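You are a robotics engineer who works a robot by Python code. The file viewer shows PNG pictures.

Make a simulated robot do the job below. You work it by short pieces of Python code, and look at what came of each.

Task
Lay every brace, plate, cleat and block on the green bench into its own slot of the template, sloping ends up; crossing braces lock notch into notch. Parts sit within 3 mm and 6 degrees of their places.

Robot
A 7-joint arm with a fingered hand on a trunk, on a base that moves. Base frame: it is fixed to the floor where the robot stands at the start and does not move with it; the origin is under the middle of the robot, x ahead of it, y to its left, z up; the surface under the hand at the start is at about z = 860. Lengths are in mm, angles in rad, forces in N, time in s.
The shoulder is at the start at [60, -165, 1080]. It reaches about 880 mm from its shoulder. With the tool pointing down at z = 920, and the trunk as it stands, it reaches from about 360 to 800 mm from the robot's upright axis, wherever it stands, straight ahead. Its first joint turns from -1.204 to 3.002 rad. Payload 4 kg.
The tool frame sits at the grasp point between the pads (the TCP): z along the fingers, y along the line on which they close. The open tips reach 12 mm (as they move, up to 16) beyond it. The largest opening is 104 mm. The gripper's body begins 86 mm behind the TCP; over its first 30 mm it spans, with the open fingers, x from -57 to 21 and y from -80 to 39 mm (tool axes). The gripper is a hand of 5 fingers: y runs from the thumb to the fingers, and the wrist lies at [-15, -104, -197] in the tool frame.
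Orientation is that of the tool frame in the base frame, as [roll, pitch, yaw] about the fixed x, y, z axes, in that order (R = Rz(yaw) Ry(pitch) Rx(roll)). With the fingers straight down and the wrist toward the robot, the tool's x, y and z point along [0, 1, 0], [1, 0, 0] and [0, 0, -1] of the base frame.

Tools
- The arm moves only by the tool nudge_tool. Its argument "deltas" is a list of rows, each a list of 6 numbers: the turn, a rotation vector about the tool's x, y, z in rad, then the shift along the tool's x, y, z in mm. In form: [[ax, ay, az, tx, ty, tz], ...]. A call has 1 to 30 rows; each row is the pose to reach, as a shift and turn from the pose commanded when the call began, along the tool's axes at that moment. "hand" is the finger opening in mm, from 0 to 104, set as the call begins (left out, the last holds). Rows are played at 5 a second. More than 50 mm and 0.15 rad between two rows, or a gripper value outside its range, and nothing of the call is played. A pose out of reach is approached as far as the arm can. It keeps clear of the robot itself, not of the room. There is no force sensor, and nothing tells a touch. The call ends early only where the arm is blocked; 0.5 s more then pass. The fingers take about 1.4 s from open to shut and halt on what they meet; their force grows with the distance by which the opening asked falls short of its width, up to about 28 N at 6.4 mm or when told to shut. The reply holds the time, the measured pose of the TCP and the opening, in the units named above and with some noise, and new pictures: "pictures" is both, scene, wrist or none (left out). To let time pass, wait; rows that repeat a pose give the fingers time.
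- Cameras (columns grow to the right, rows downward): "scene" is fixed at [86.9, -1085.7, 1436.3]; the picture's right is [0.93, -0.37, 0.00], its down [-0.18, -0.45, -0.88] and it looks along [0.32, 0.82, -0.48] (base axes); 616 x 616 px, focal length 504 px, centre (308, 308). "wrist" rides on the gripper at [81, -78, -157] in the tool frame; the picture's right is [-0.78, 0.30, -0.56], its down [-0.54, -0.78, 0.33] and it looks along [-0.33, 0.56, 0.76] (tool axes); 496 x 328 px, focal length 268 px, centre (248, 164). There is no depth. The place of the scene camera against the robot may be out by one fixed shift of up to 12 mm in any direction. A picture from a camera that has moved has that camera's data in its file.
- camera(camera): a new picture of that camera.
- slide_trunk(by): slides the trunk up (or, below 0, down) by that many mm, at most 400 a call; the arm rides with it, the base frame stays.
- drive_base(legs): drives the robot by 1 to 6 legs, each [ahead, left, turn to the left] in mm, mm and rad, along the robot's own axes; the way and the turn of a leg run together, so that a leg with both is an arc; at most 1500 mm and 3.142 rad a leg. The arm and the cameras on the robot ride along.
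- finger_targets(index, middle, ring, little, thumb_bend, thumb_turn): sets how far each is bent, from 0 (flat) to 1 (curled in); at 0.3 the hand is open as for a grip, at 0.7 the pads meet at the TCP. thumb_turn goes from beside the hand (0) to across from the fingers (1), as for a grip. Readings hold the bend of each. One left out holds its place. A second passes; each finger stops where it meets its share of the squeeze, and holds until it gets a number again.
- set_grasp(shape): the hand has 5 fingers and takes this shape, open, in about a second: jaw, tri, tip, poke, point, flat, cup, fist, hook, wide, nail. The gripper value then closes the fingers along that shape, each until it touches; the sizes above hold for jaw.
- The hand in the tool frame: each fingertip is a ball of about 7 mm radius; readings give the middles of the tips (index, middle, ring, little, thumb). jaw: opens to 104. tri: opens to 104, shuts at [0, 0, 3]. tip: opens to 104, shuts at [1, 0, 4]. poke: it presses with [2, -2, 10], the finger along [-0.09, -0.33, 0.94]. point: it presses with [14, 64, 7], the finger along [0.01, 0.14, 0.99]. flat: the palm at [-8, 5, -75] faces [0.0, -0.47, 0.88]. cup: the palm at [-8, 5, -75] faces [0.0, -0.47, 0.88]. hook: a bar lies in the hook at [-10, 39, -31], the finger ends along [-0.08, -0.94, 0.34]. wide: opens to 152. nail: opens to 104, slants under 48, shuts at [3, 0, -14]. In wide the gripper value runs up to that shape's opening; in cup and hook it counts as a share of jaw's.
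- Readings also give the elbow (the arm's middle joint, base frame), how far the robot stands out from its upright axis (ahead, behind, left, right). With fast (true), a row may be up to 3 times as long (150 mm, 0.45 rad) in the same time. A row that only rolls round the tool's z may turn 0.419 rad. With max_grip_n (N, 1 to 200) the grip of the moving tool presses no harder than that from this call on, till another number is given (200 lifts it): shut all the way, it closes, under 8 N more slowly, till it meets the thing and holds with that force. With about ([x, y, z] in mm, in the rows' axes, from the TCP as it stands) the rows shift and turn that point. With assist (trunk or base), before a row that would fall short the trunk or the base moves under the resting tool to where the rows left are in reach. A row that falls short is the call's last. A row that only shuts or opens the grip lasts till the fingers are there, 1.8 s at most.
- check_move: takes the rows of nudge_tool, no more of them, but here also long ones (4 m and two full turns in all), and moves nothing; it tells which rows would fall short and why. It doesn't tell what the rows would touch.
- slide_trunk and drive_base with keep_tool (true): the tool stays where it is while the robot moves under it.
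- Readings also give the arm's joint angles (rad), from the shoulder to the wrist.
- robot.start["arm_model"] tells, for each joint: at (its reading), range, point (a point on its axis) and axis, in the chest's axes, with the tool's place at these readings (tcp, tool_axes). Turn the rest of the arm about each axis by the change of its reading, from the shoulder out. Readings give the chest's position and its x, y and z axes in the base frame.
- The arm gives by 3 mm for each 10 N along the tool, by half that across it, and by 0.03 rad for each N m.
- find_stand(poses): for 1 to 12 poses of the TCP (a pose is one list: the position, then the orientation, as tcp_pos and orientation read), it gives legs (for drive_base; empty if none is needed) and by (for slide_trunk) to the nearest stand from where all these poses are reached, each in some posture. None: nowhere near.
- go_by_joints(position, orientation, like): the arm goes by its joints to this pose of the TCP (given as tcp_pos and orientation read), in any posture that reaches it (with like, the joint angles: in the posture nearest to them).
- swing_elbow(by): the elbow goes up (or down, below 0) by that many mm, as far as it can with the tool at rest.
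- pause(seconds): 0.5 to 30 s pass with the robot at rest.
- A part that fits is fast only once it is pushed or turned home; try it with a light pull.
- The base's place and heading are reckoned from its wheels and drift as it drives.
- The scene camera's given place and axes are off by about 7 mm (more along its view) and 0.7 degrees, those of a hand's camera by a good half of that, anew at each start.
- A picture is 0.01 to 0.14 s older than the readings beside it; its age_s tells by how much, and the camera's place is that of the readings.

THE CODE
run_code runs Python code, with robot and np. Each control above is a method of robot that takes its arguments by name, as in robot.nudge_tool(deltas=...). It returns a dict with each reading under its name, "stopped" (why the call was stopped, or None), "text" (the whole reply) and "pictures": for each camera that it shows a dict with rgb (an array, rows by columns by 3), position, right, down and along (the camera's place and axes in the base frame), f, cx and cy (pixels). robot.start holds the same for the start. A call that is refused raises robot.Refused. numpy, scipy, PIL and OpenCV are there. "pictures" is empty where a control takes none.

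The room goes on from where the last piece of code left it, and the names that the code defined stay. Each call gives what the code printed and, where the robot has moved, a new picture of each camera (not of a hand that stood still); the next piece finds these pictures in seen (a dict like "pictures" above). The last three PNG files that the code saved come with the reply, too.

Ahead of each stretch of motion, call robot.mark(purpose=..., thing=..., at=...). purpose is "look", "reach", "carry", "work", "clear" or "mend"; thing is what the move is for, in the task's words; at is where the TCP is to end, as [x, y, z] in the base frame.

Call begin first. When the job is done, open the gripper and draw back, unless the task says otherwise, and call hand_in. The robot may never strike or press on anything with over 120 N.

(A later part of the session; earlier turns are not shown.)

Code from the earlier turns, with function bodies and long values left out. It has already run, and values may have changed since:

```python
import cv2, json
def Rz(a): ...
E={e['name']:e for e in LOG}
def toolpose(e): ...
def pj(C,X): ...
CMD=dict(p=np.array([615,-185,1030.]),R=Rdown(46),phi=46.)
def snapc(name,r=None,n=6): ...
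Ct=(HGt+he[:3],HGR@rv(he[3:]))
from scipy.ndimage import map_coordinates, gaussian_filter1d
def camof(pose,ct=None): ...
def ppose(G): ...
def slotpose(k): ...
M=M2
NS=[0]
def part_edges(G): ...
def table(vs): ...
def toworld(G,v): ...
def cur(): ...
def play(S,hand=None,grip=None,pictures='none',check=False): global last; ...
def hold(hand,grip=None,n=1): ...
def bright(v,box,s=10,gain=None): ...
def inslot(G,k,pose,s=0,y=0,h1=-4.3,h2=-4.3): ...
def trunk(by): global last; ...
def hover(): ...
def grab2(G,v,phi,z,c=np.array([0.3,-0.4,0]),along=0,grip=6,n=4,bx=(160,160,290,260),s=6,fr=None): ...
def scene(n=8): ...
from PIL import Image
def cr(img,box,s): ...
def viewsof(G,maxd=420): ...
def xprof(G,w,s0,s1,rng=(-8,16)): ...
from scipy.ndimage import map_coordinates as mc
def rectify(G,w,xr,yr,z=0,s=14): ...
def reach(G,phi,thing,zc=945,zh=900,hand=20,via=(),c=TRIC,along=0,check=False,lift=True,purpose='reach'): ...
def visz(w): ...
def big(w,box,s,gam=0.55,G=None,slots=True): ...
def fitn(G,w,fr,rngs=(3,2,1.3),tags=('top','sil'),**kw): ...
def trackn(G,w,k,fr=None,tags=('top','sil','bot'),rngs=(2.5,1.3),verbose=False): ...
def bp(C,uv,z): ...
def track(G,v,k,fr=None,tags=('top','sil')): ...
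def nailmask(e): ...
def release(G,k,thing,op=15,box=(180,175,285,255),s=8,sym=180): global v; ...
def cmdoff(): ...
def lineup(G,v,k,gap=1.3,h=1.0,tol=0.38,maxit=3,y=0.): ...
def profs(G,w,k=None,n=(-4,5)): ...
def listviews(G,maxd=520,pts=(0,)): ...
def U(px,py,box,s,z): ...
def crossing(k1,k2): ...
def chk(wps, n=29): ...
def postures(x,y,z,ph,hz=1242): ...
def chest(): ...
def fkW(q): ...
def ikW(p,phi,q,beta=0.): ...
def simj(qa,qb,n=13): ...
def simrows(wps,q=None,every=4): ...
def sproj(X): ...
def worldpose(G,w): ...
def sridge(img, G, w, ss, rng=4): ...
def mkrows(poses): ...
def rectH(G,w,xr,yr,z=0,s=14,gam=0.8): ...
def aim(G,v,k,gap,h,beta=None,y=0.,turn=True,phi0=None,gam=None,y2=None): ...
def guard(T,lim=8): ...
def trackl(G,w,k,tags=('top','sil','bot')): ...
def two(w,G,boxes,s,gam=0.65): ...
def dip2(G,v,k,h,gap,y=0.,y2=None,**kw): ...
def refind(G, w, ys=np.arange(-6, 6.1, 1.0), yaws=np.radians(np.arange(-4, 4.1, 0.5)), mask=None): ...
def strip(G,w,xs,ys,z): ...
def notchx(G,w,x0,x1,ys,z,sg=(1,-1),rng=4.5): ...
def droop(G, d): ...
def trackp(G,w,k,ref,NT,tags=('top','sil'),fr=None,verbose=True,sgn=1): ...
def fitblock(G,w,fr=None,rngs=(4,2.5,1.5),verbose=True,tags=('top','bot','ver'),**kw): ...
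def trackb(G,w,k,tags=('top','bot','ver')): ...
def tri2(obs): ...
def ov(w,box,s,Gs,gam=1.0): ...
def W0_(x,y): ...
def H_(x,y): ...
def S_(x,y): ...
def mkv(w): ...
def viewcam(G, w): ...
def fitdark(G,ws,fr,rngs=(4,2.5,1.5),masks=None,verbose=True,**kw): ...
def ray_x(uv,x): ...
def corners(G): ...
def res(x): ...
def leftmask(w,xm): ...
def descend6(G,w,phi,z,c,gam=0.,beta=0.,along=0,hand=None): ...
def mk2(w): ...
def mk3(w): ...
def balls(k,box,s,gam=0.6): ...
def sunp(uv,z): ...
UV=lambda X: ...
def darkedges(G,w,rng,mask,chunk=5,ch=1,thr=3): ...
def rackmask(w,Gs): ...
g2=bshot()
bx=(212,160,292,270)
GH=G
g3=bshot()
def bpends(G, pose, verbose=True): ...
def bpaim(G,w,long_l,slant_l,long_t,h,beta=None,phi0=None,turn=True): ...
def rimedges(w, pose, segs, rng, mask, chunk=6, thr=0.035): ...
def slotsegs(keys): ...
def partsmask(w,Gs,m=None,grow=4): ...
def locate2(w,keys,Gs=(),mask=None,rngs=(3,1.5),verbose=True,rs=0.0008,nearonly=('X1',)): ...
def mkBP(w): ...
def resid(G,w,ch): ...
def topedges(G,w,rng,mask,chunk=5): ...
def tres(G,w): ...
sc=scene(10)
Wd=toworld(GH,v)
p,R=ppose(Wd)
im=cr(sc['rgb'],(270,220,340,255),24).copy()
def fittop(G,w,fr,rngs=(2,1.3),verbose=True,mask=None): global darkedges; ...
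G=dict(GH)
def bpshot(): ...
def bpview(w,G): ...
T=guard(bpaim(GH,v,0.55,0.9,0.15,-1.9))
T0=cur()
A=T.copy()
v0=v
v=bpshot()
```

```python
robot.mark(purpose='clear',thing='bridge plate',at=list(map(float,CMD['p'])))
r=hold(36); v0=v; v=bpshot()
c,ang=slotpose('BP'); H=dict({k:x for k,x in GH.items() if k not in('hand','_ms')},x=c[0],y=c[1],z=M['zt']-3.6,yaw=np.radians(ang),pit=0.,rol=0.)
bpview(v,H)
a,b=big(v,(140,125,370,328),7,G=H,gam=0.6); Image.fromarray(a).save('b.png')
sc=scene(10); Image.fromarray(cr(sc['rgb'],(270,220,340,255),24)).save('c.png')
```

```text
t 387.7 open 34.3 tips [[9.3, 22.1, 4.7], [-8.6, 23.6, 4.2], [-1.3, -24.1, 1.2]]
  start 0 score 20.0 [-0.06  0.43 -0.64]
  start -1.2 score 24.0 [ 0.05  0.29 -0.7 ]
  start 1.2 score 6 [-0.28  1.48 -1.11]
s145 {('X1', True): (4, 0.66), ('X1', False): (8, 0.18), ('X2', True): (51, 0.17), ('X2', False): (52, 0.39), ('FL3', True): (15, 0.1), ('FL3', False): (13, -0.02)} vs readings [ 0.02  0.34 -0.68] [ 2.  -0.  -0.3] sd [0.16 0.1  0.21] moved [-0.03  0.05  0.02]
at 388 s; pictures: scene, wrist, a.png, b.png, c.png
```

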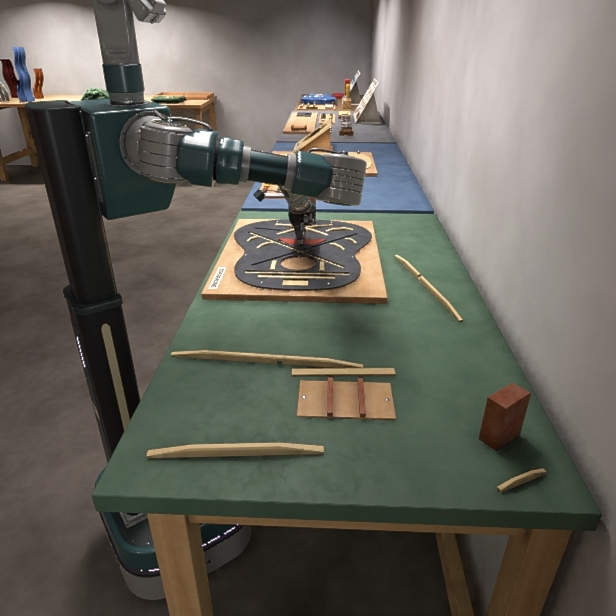

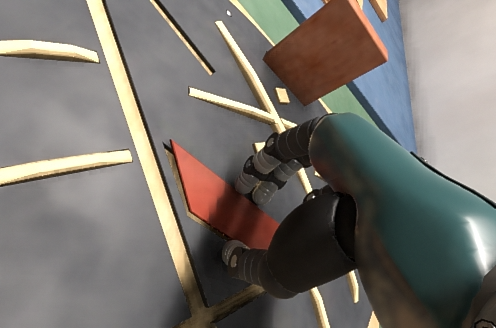

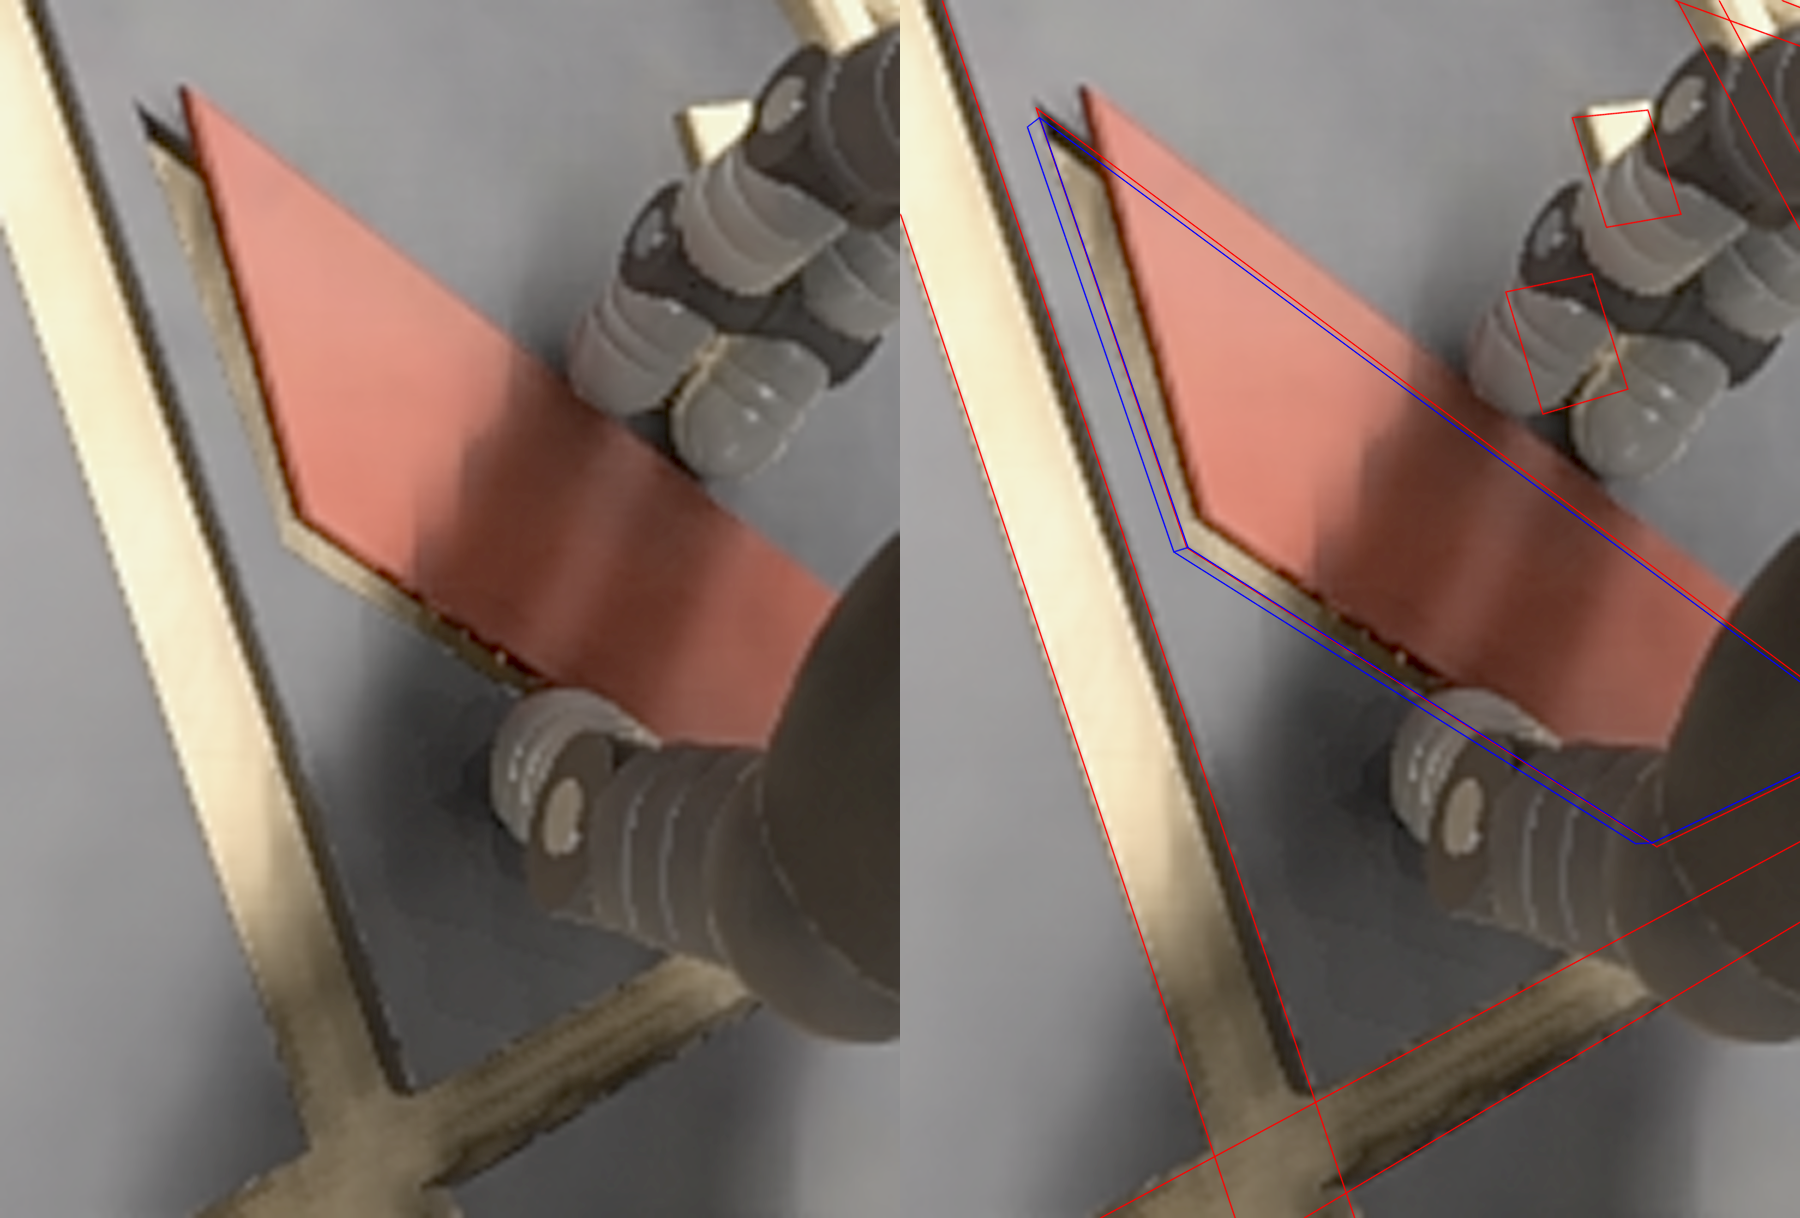

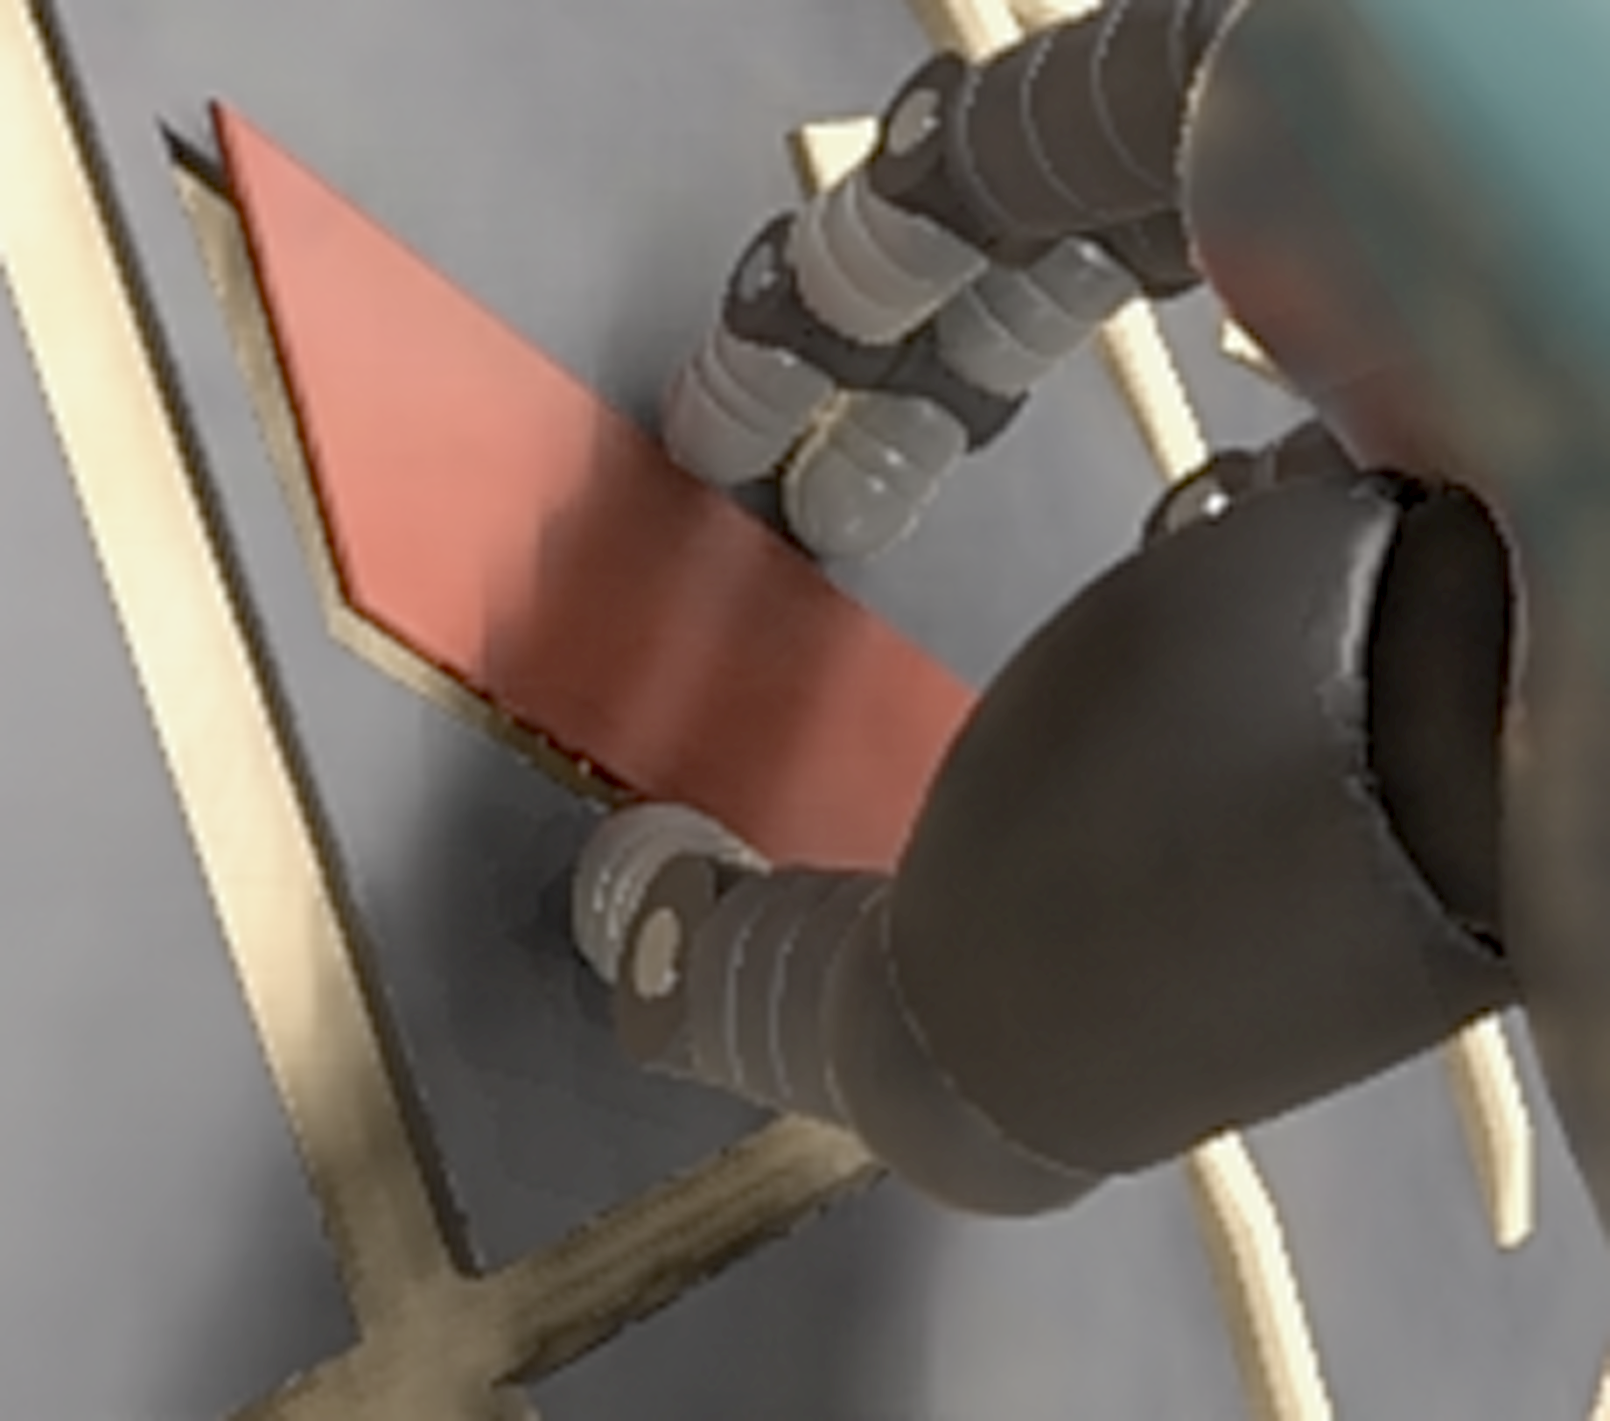

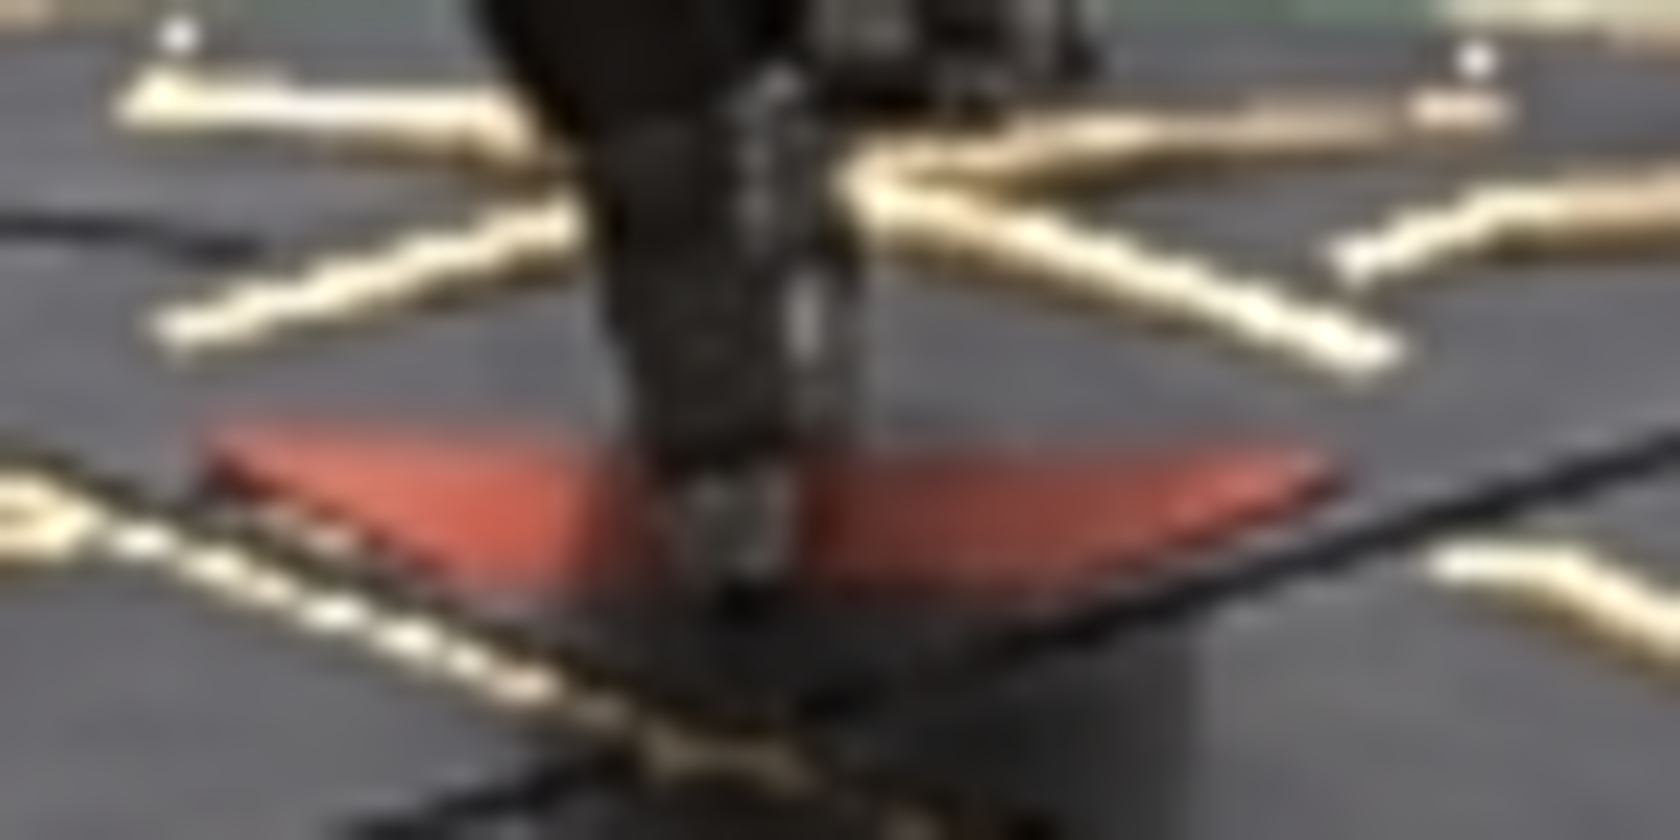

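```python
G=dict(H); G.update(z=M['zt']-1.7,rol=np.radians(6.5)); dq=Rz(np.radians(ang))@np.array([2.5,2.8,0]); G['x']+=dq[0]; G['y']+=dq[1]
fittop(G,v,dict(x=3,y=3,yaw=.03),rngs=(5,3,2,1.3)); o=bpends(G,None)
G2=dict(G); fittop(G2,v,dict(x=3,y=3,yaw=.03,z=1,rol=.05,pit=.01),rngs=(2,1.3)); o=bpends(G2,None)
print(np.round(o['Q'],2)); print(np.round(o['S'],2))
a,b=big(v,(140,125,300,270),10,G=G,gam=0.6); Image.fromarray(b).save('b.png')
def tipsS(w,k='BP'):
    c,ang=slotpose(k); p,R=E[w]['pose']; return np.round((p+np.array(E[w]['r']['fingertips'])[[0,1,4]]@R.T-c)@Rz(np.radians(ang)),1)
print(tipsS(v)); GBPw=G
```

```text
n 34 med 0.12 sides [ 8  0 12 14] x 589.44(0.10) y 246.21(0.10) yaw -25.27(0.13)
lead tip: long -4.82 slant 5.01 h 0.11 | tail tip: long -1.61 slant 1.13 h 0.11 | short 4.93 3.33 (h -3.5 -3.5) | yaw -1.24
n 33 med 0.04 sides [ 8  0 12 13] x 590.10(0.39) y 246.56(0.36) yaw -25.03(0.38) z 883.59(0.74) rol 8.23(0.67) pit -0.15(0.54)
lead tip: long -5.03 slant 5.42 h -0.25 | tail tip: long -2.44 slant 1.51 h 0.12 | short 5.42 4.13 (h -4.7 -4.6) | yaw -1.00
[[-35.94 -10.93  -4.74]
 [ 37.84 -12.22  -4.55]
 [ 75.48  18.79   0.12]
 [-72.5   21.38  -0.25]]
[[-37.25 -16.35]
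 [ 37.25 -16.35]
 [ 74.96  16.35]
 [-74.96  16.35]]
[[-11.5  22.8   7.3]
 [  6.2  24.6  10. ]
 [ -0.6 -23.3  10.6]]
at 388 s; pictures: b.png
```

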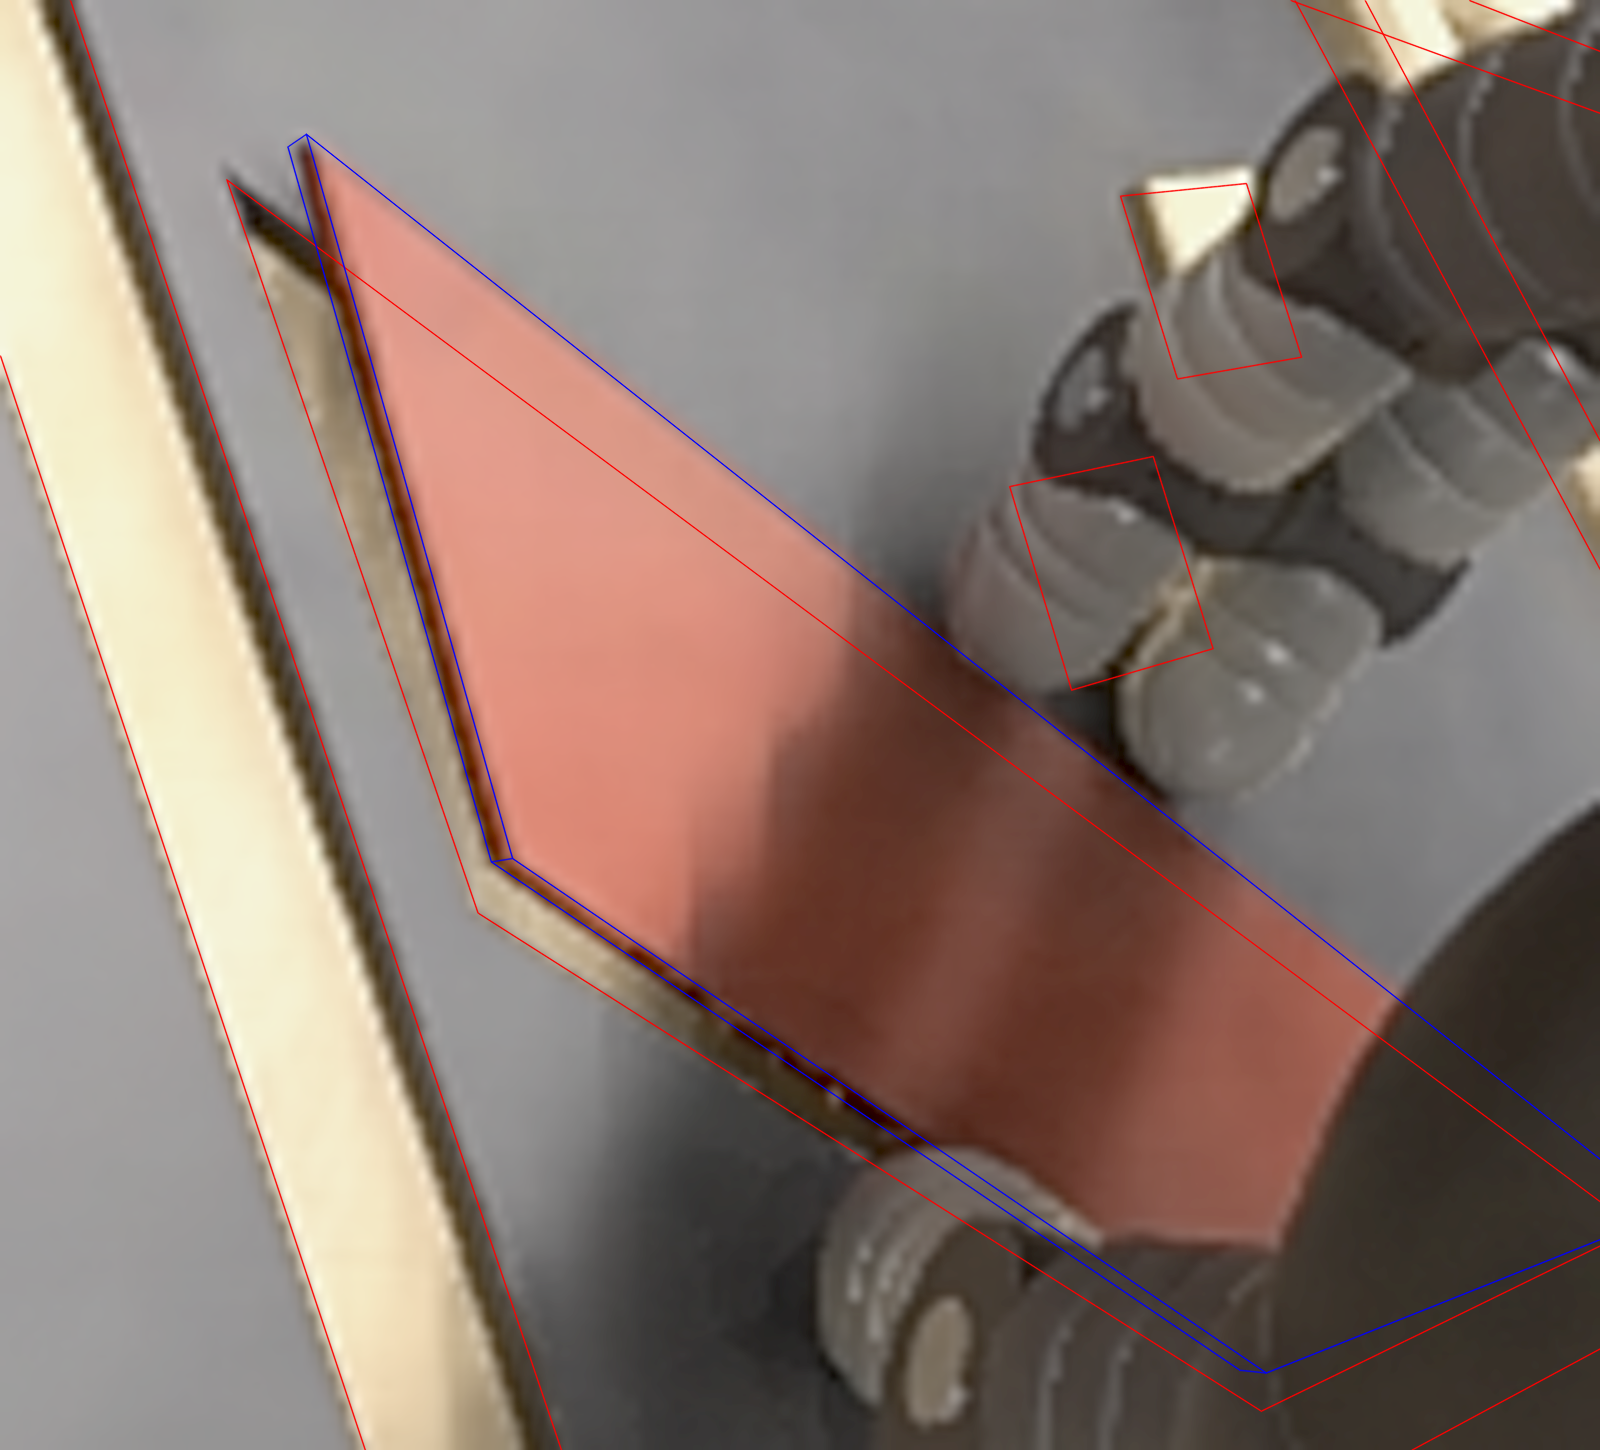

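```python
Rs=Rz(np.radians(ang)); d=Rs@np.array([-1.6,-5.2,0]); T0=cur(); T=T0+np.r_[d,0,0,0]
robot.mark(purpose='mend',thing='bridge plate',at=list(map(float,T[:3])))
play([T0+(T-T0)*f for f in(0.25,0.5,0.75,1,1)]); v0=v; v=bpshot(); table([v0,v]); print(tipsS(v))
a,b=big(v,(140,115,300,270),10,G=H,gam=0.6); Image.fromarray(a).save('a.png'); Image.fromarray(b).save('b.png')
sc=scene(10); Image.fromarray(cr(sc['rgb'],(270,220,340,255),24)).save('c.png')
```

```text
start 0 score 23.0 [ 0.02 -0.04 -0.77]
  start -1.2 score 23.0 [ 0.04 -0.08 -0.77]
  start 1.2 score 7 [-0.2   1.32 -1.51]
s146 {('X1', True): (8, 0.21), ('X1', False): (6, 0.65), ('X2', True): (49, 0.13), ('X2', False): (36, 0.4), ('FL3', True): (13, 0.08), ('FL3', False): (13, 0.0)} vs readings [ 0.02 -0.04 -0.77] [ 0.9  0.4 -0.1] sd [0.12 0.07 0.16] moved [ 0. -0. -0.]
 s145 t 387.7 off[-0.57  0.04 -0.63 -0.25  1.52 -1.96] [1.375, 0.562, -1.784, 1.854, 0.805, -0.782, 0.646]
 s146 t 388.8 off[-0.41 -0.39 -0.53  0.83  1.17 -0.24] dcmd[-3.58 -4.10  0.00  0.00] dact[-3.42 -4.53  0.10  1.72] [1.372, 0.576, -1.784, 1.873, 0.794, -0.787, 0.653]
[[-12.8  17.3   7.4]
 [  4.8  19.1  10.1]
 [ -2.1 -29.2   9.9]]
at 389 s; pictures: scene, wrist, a.png, b.png, c.png
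```

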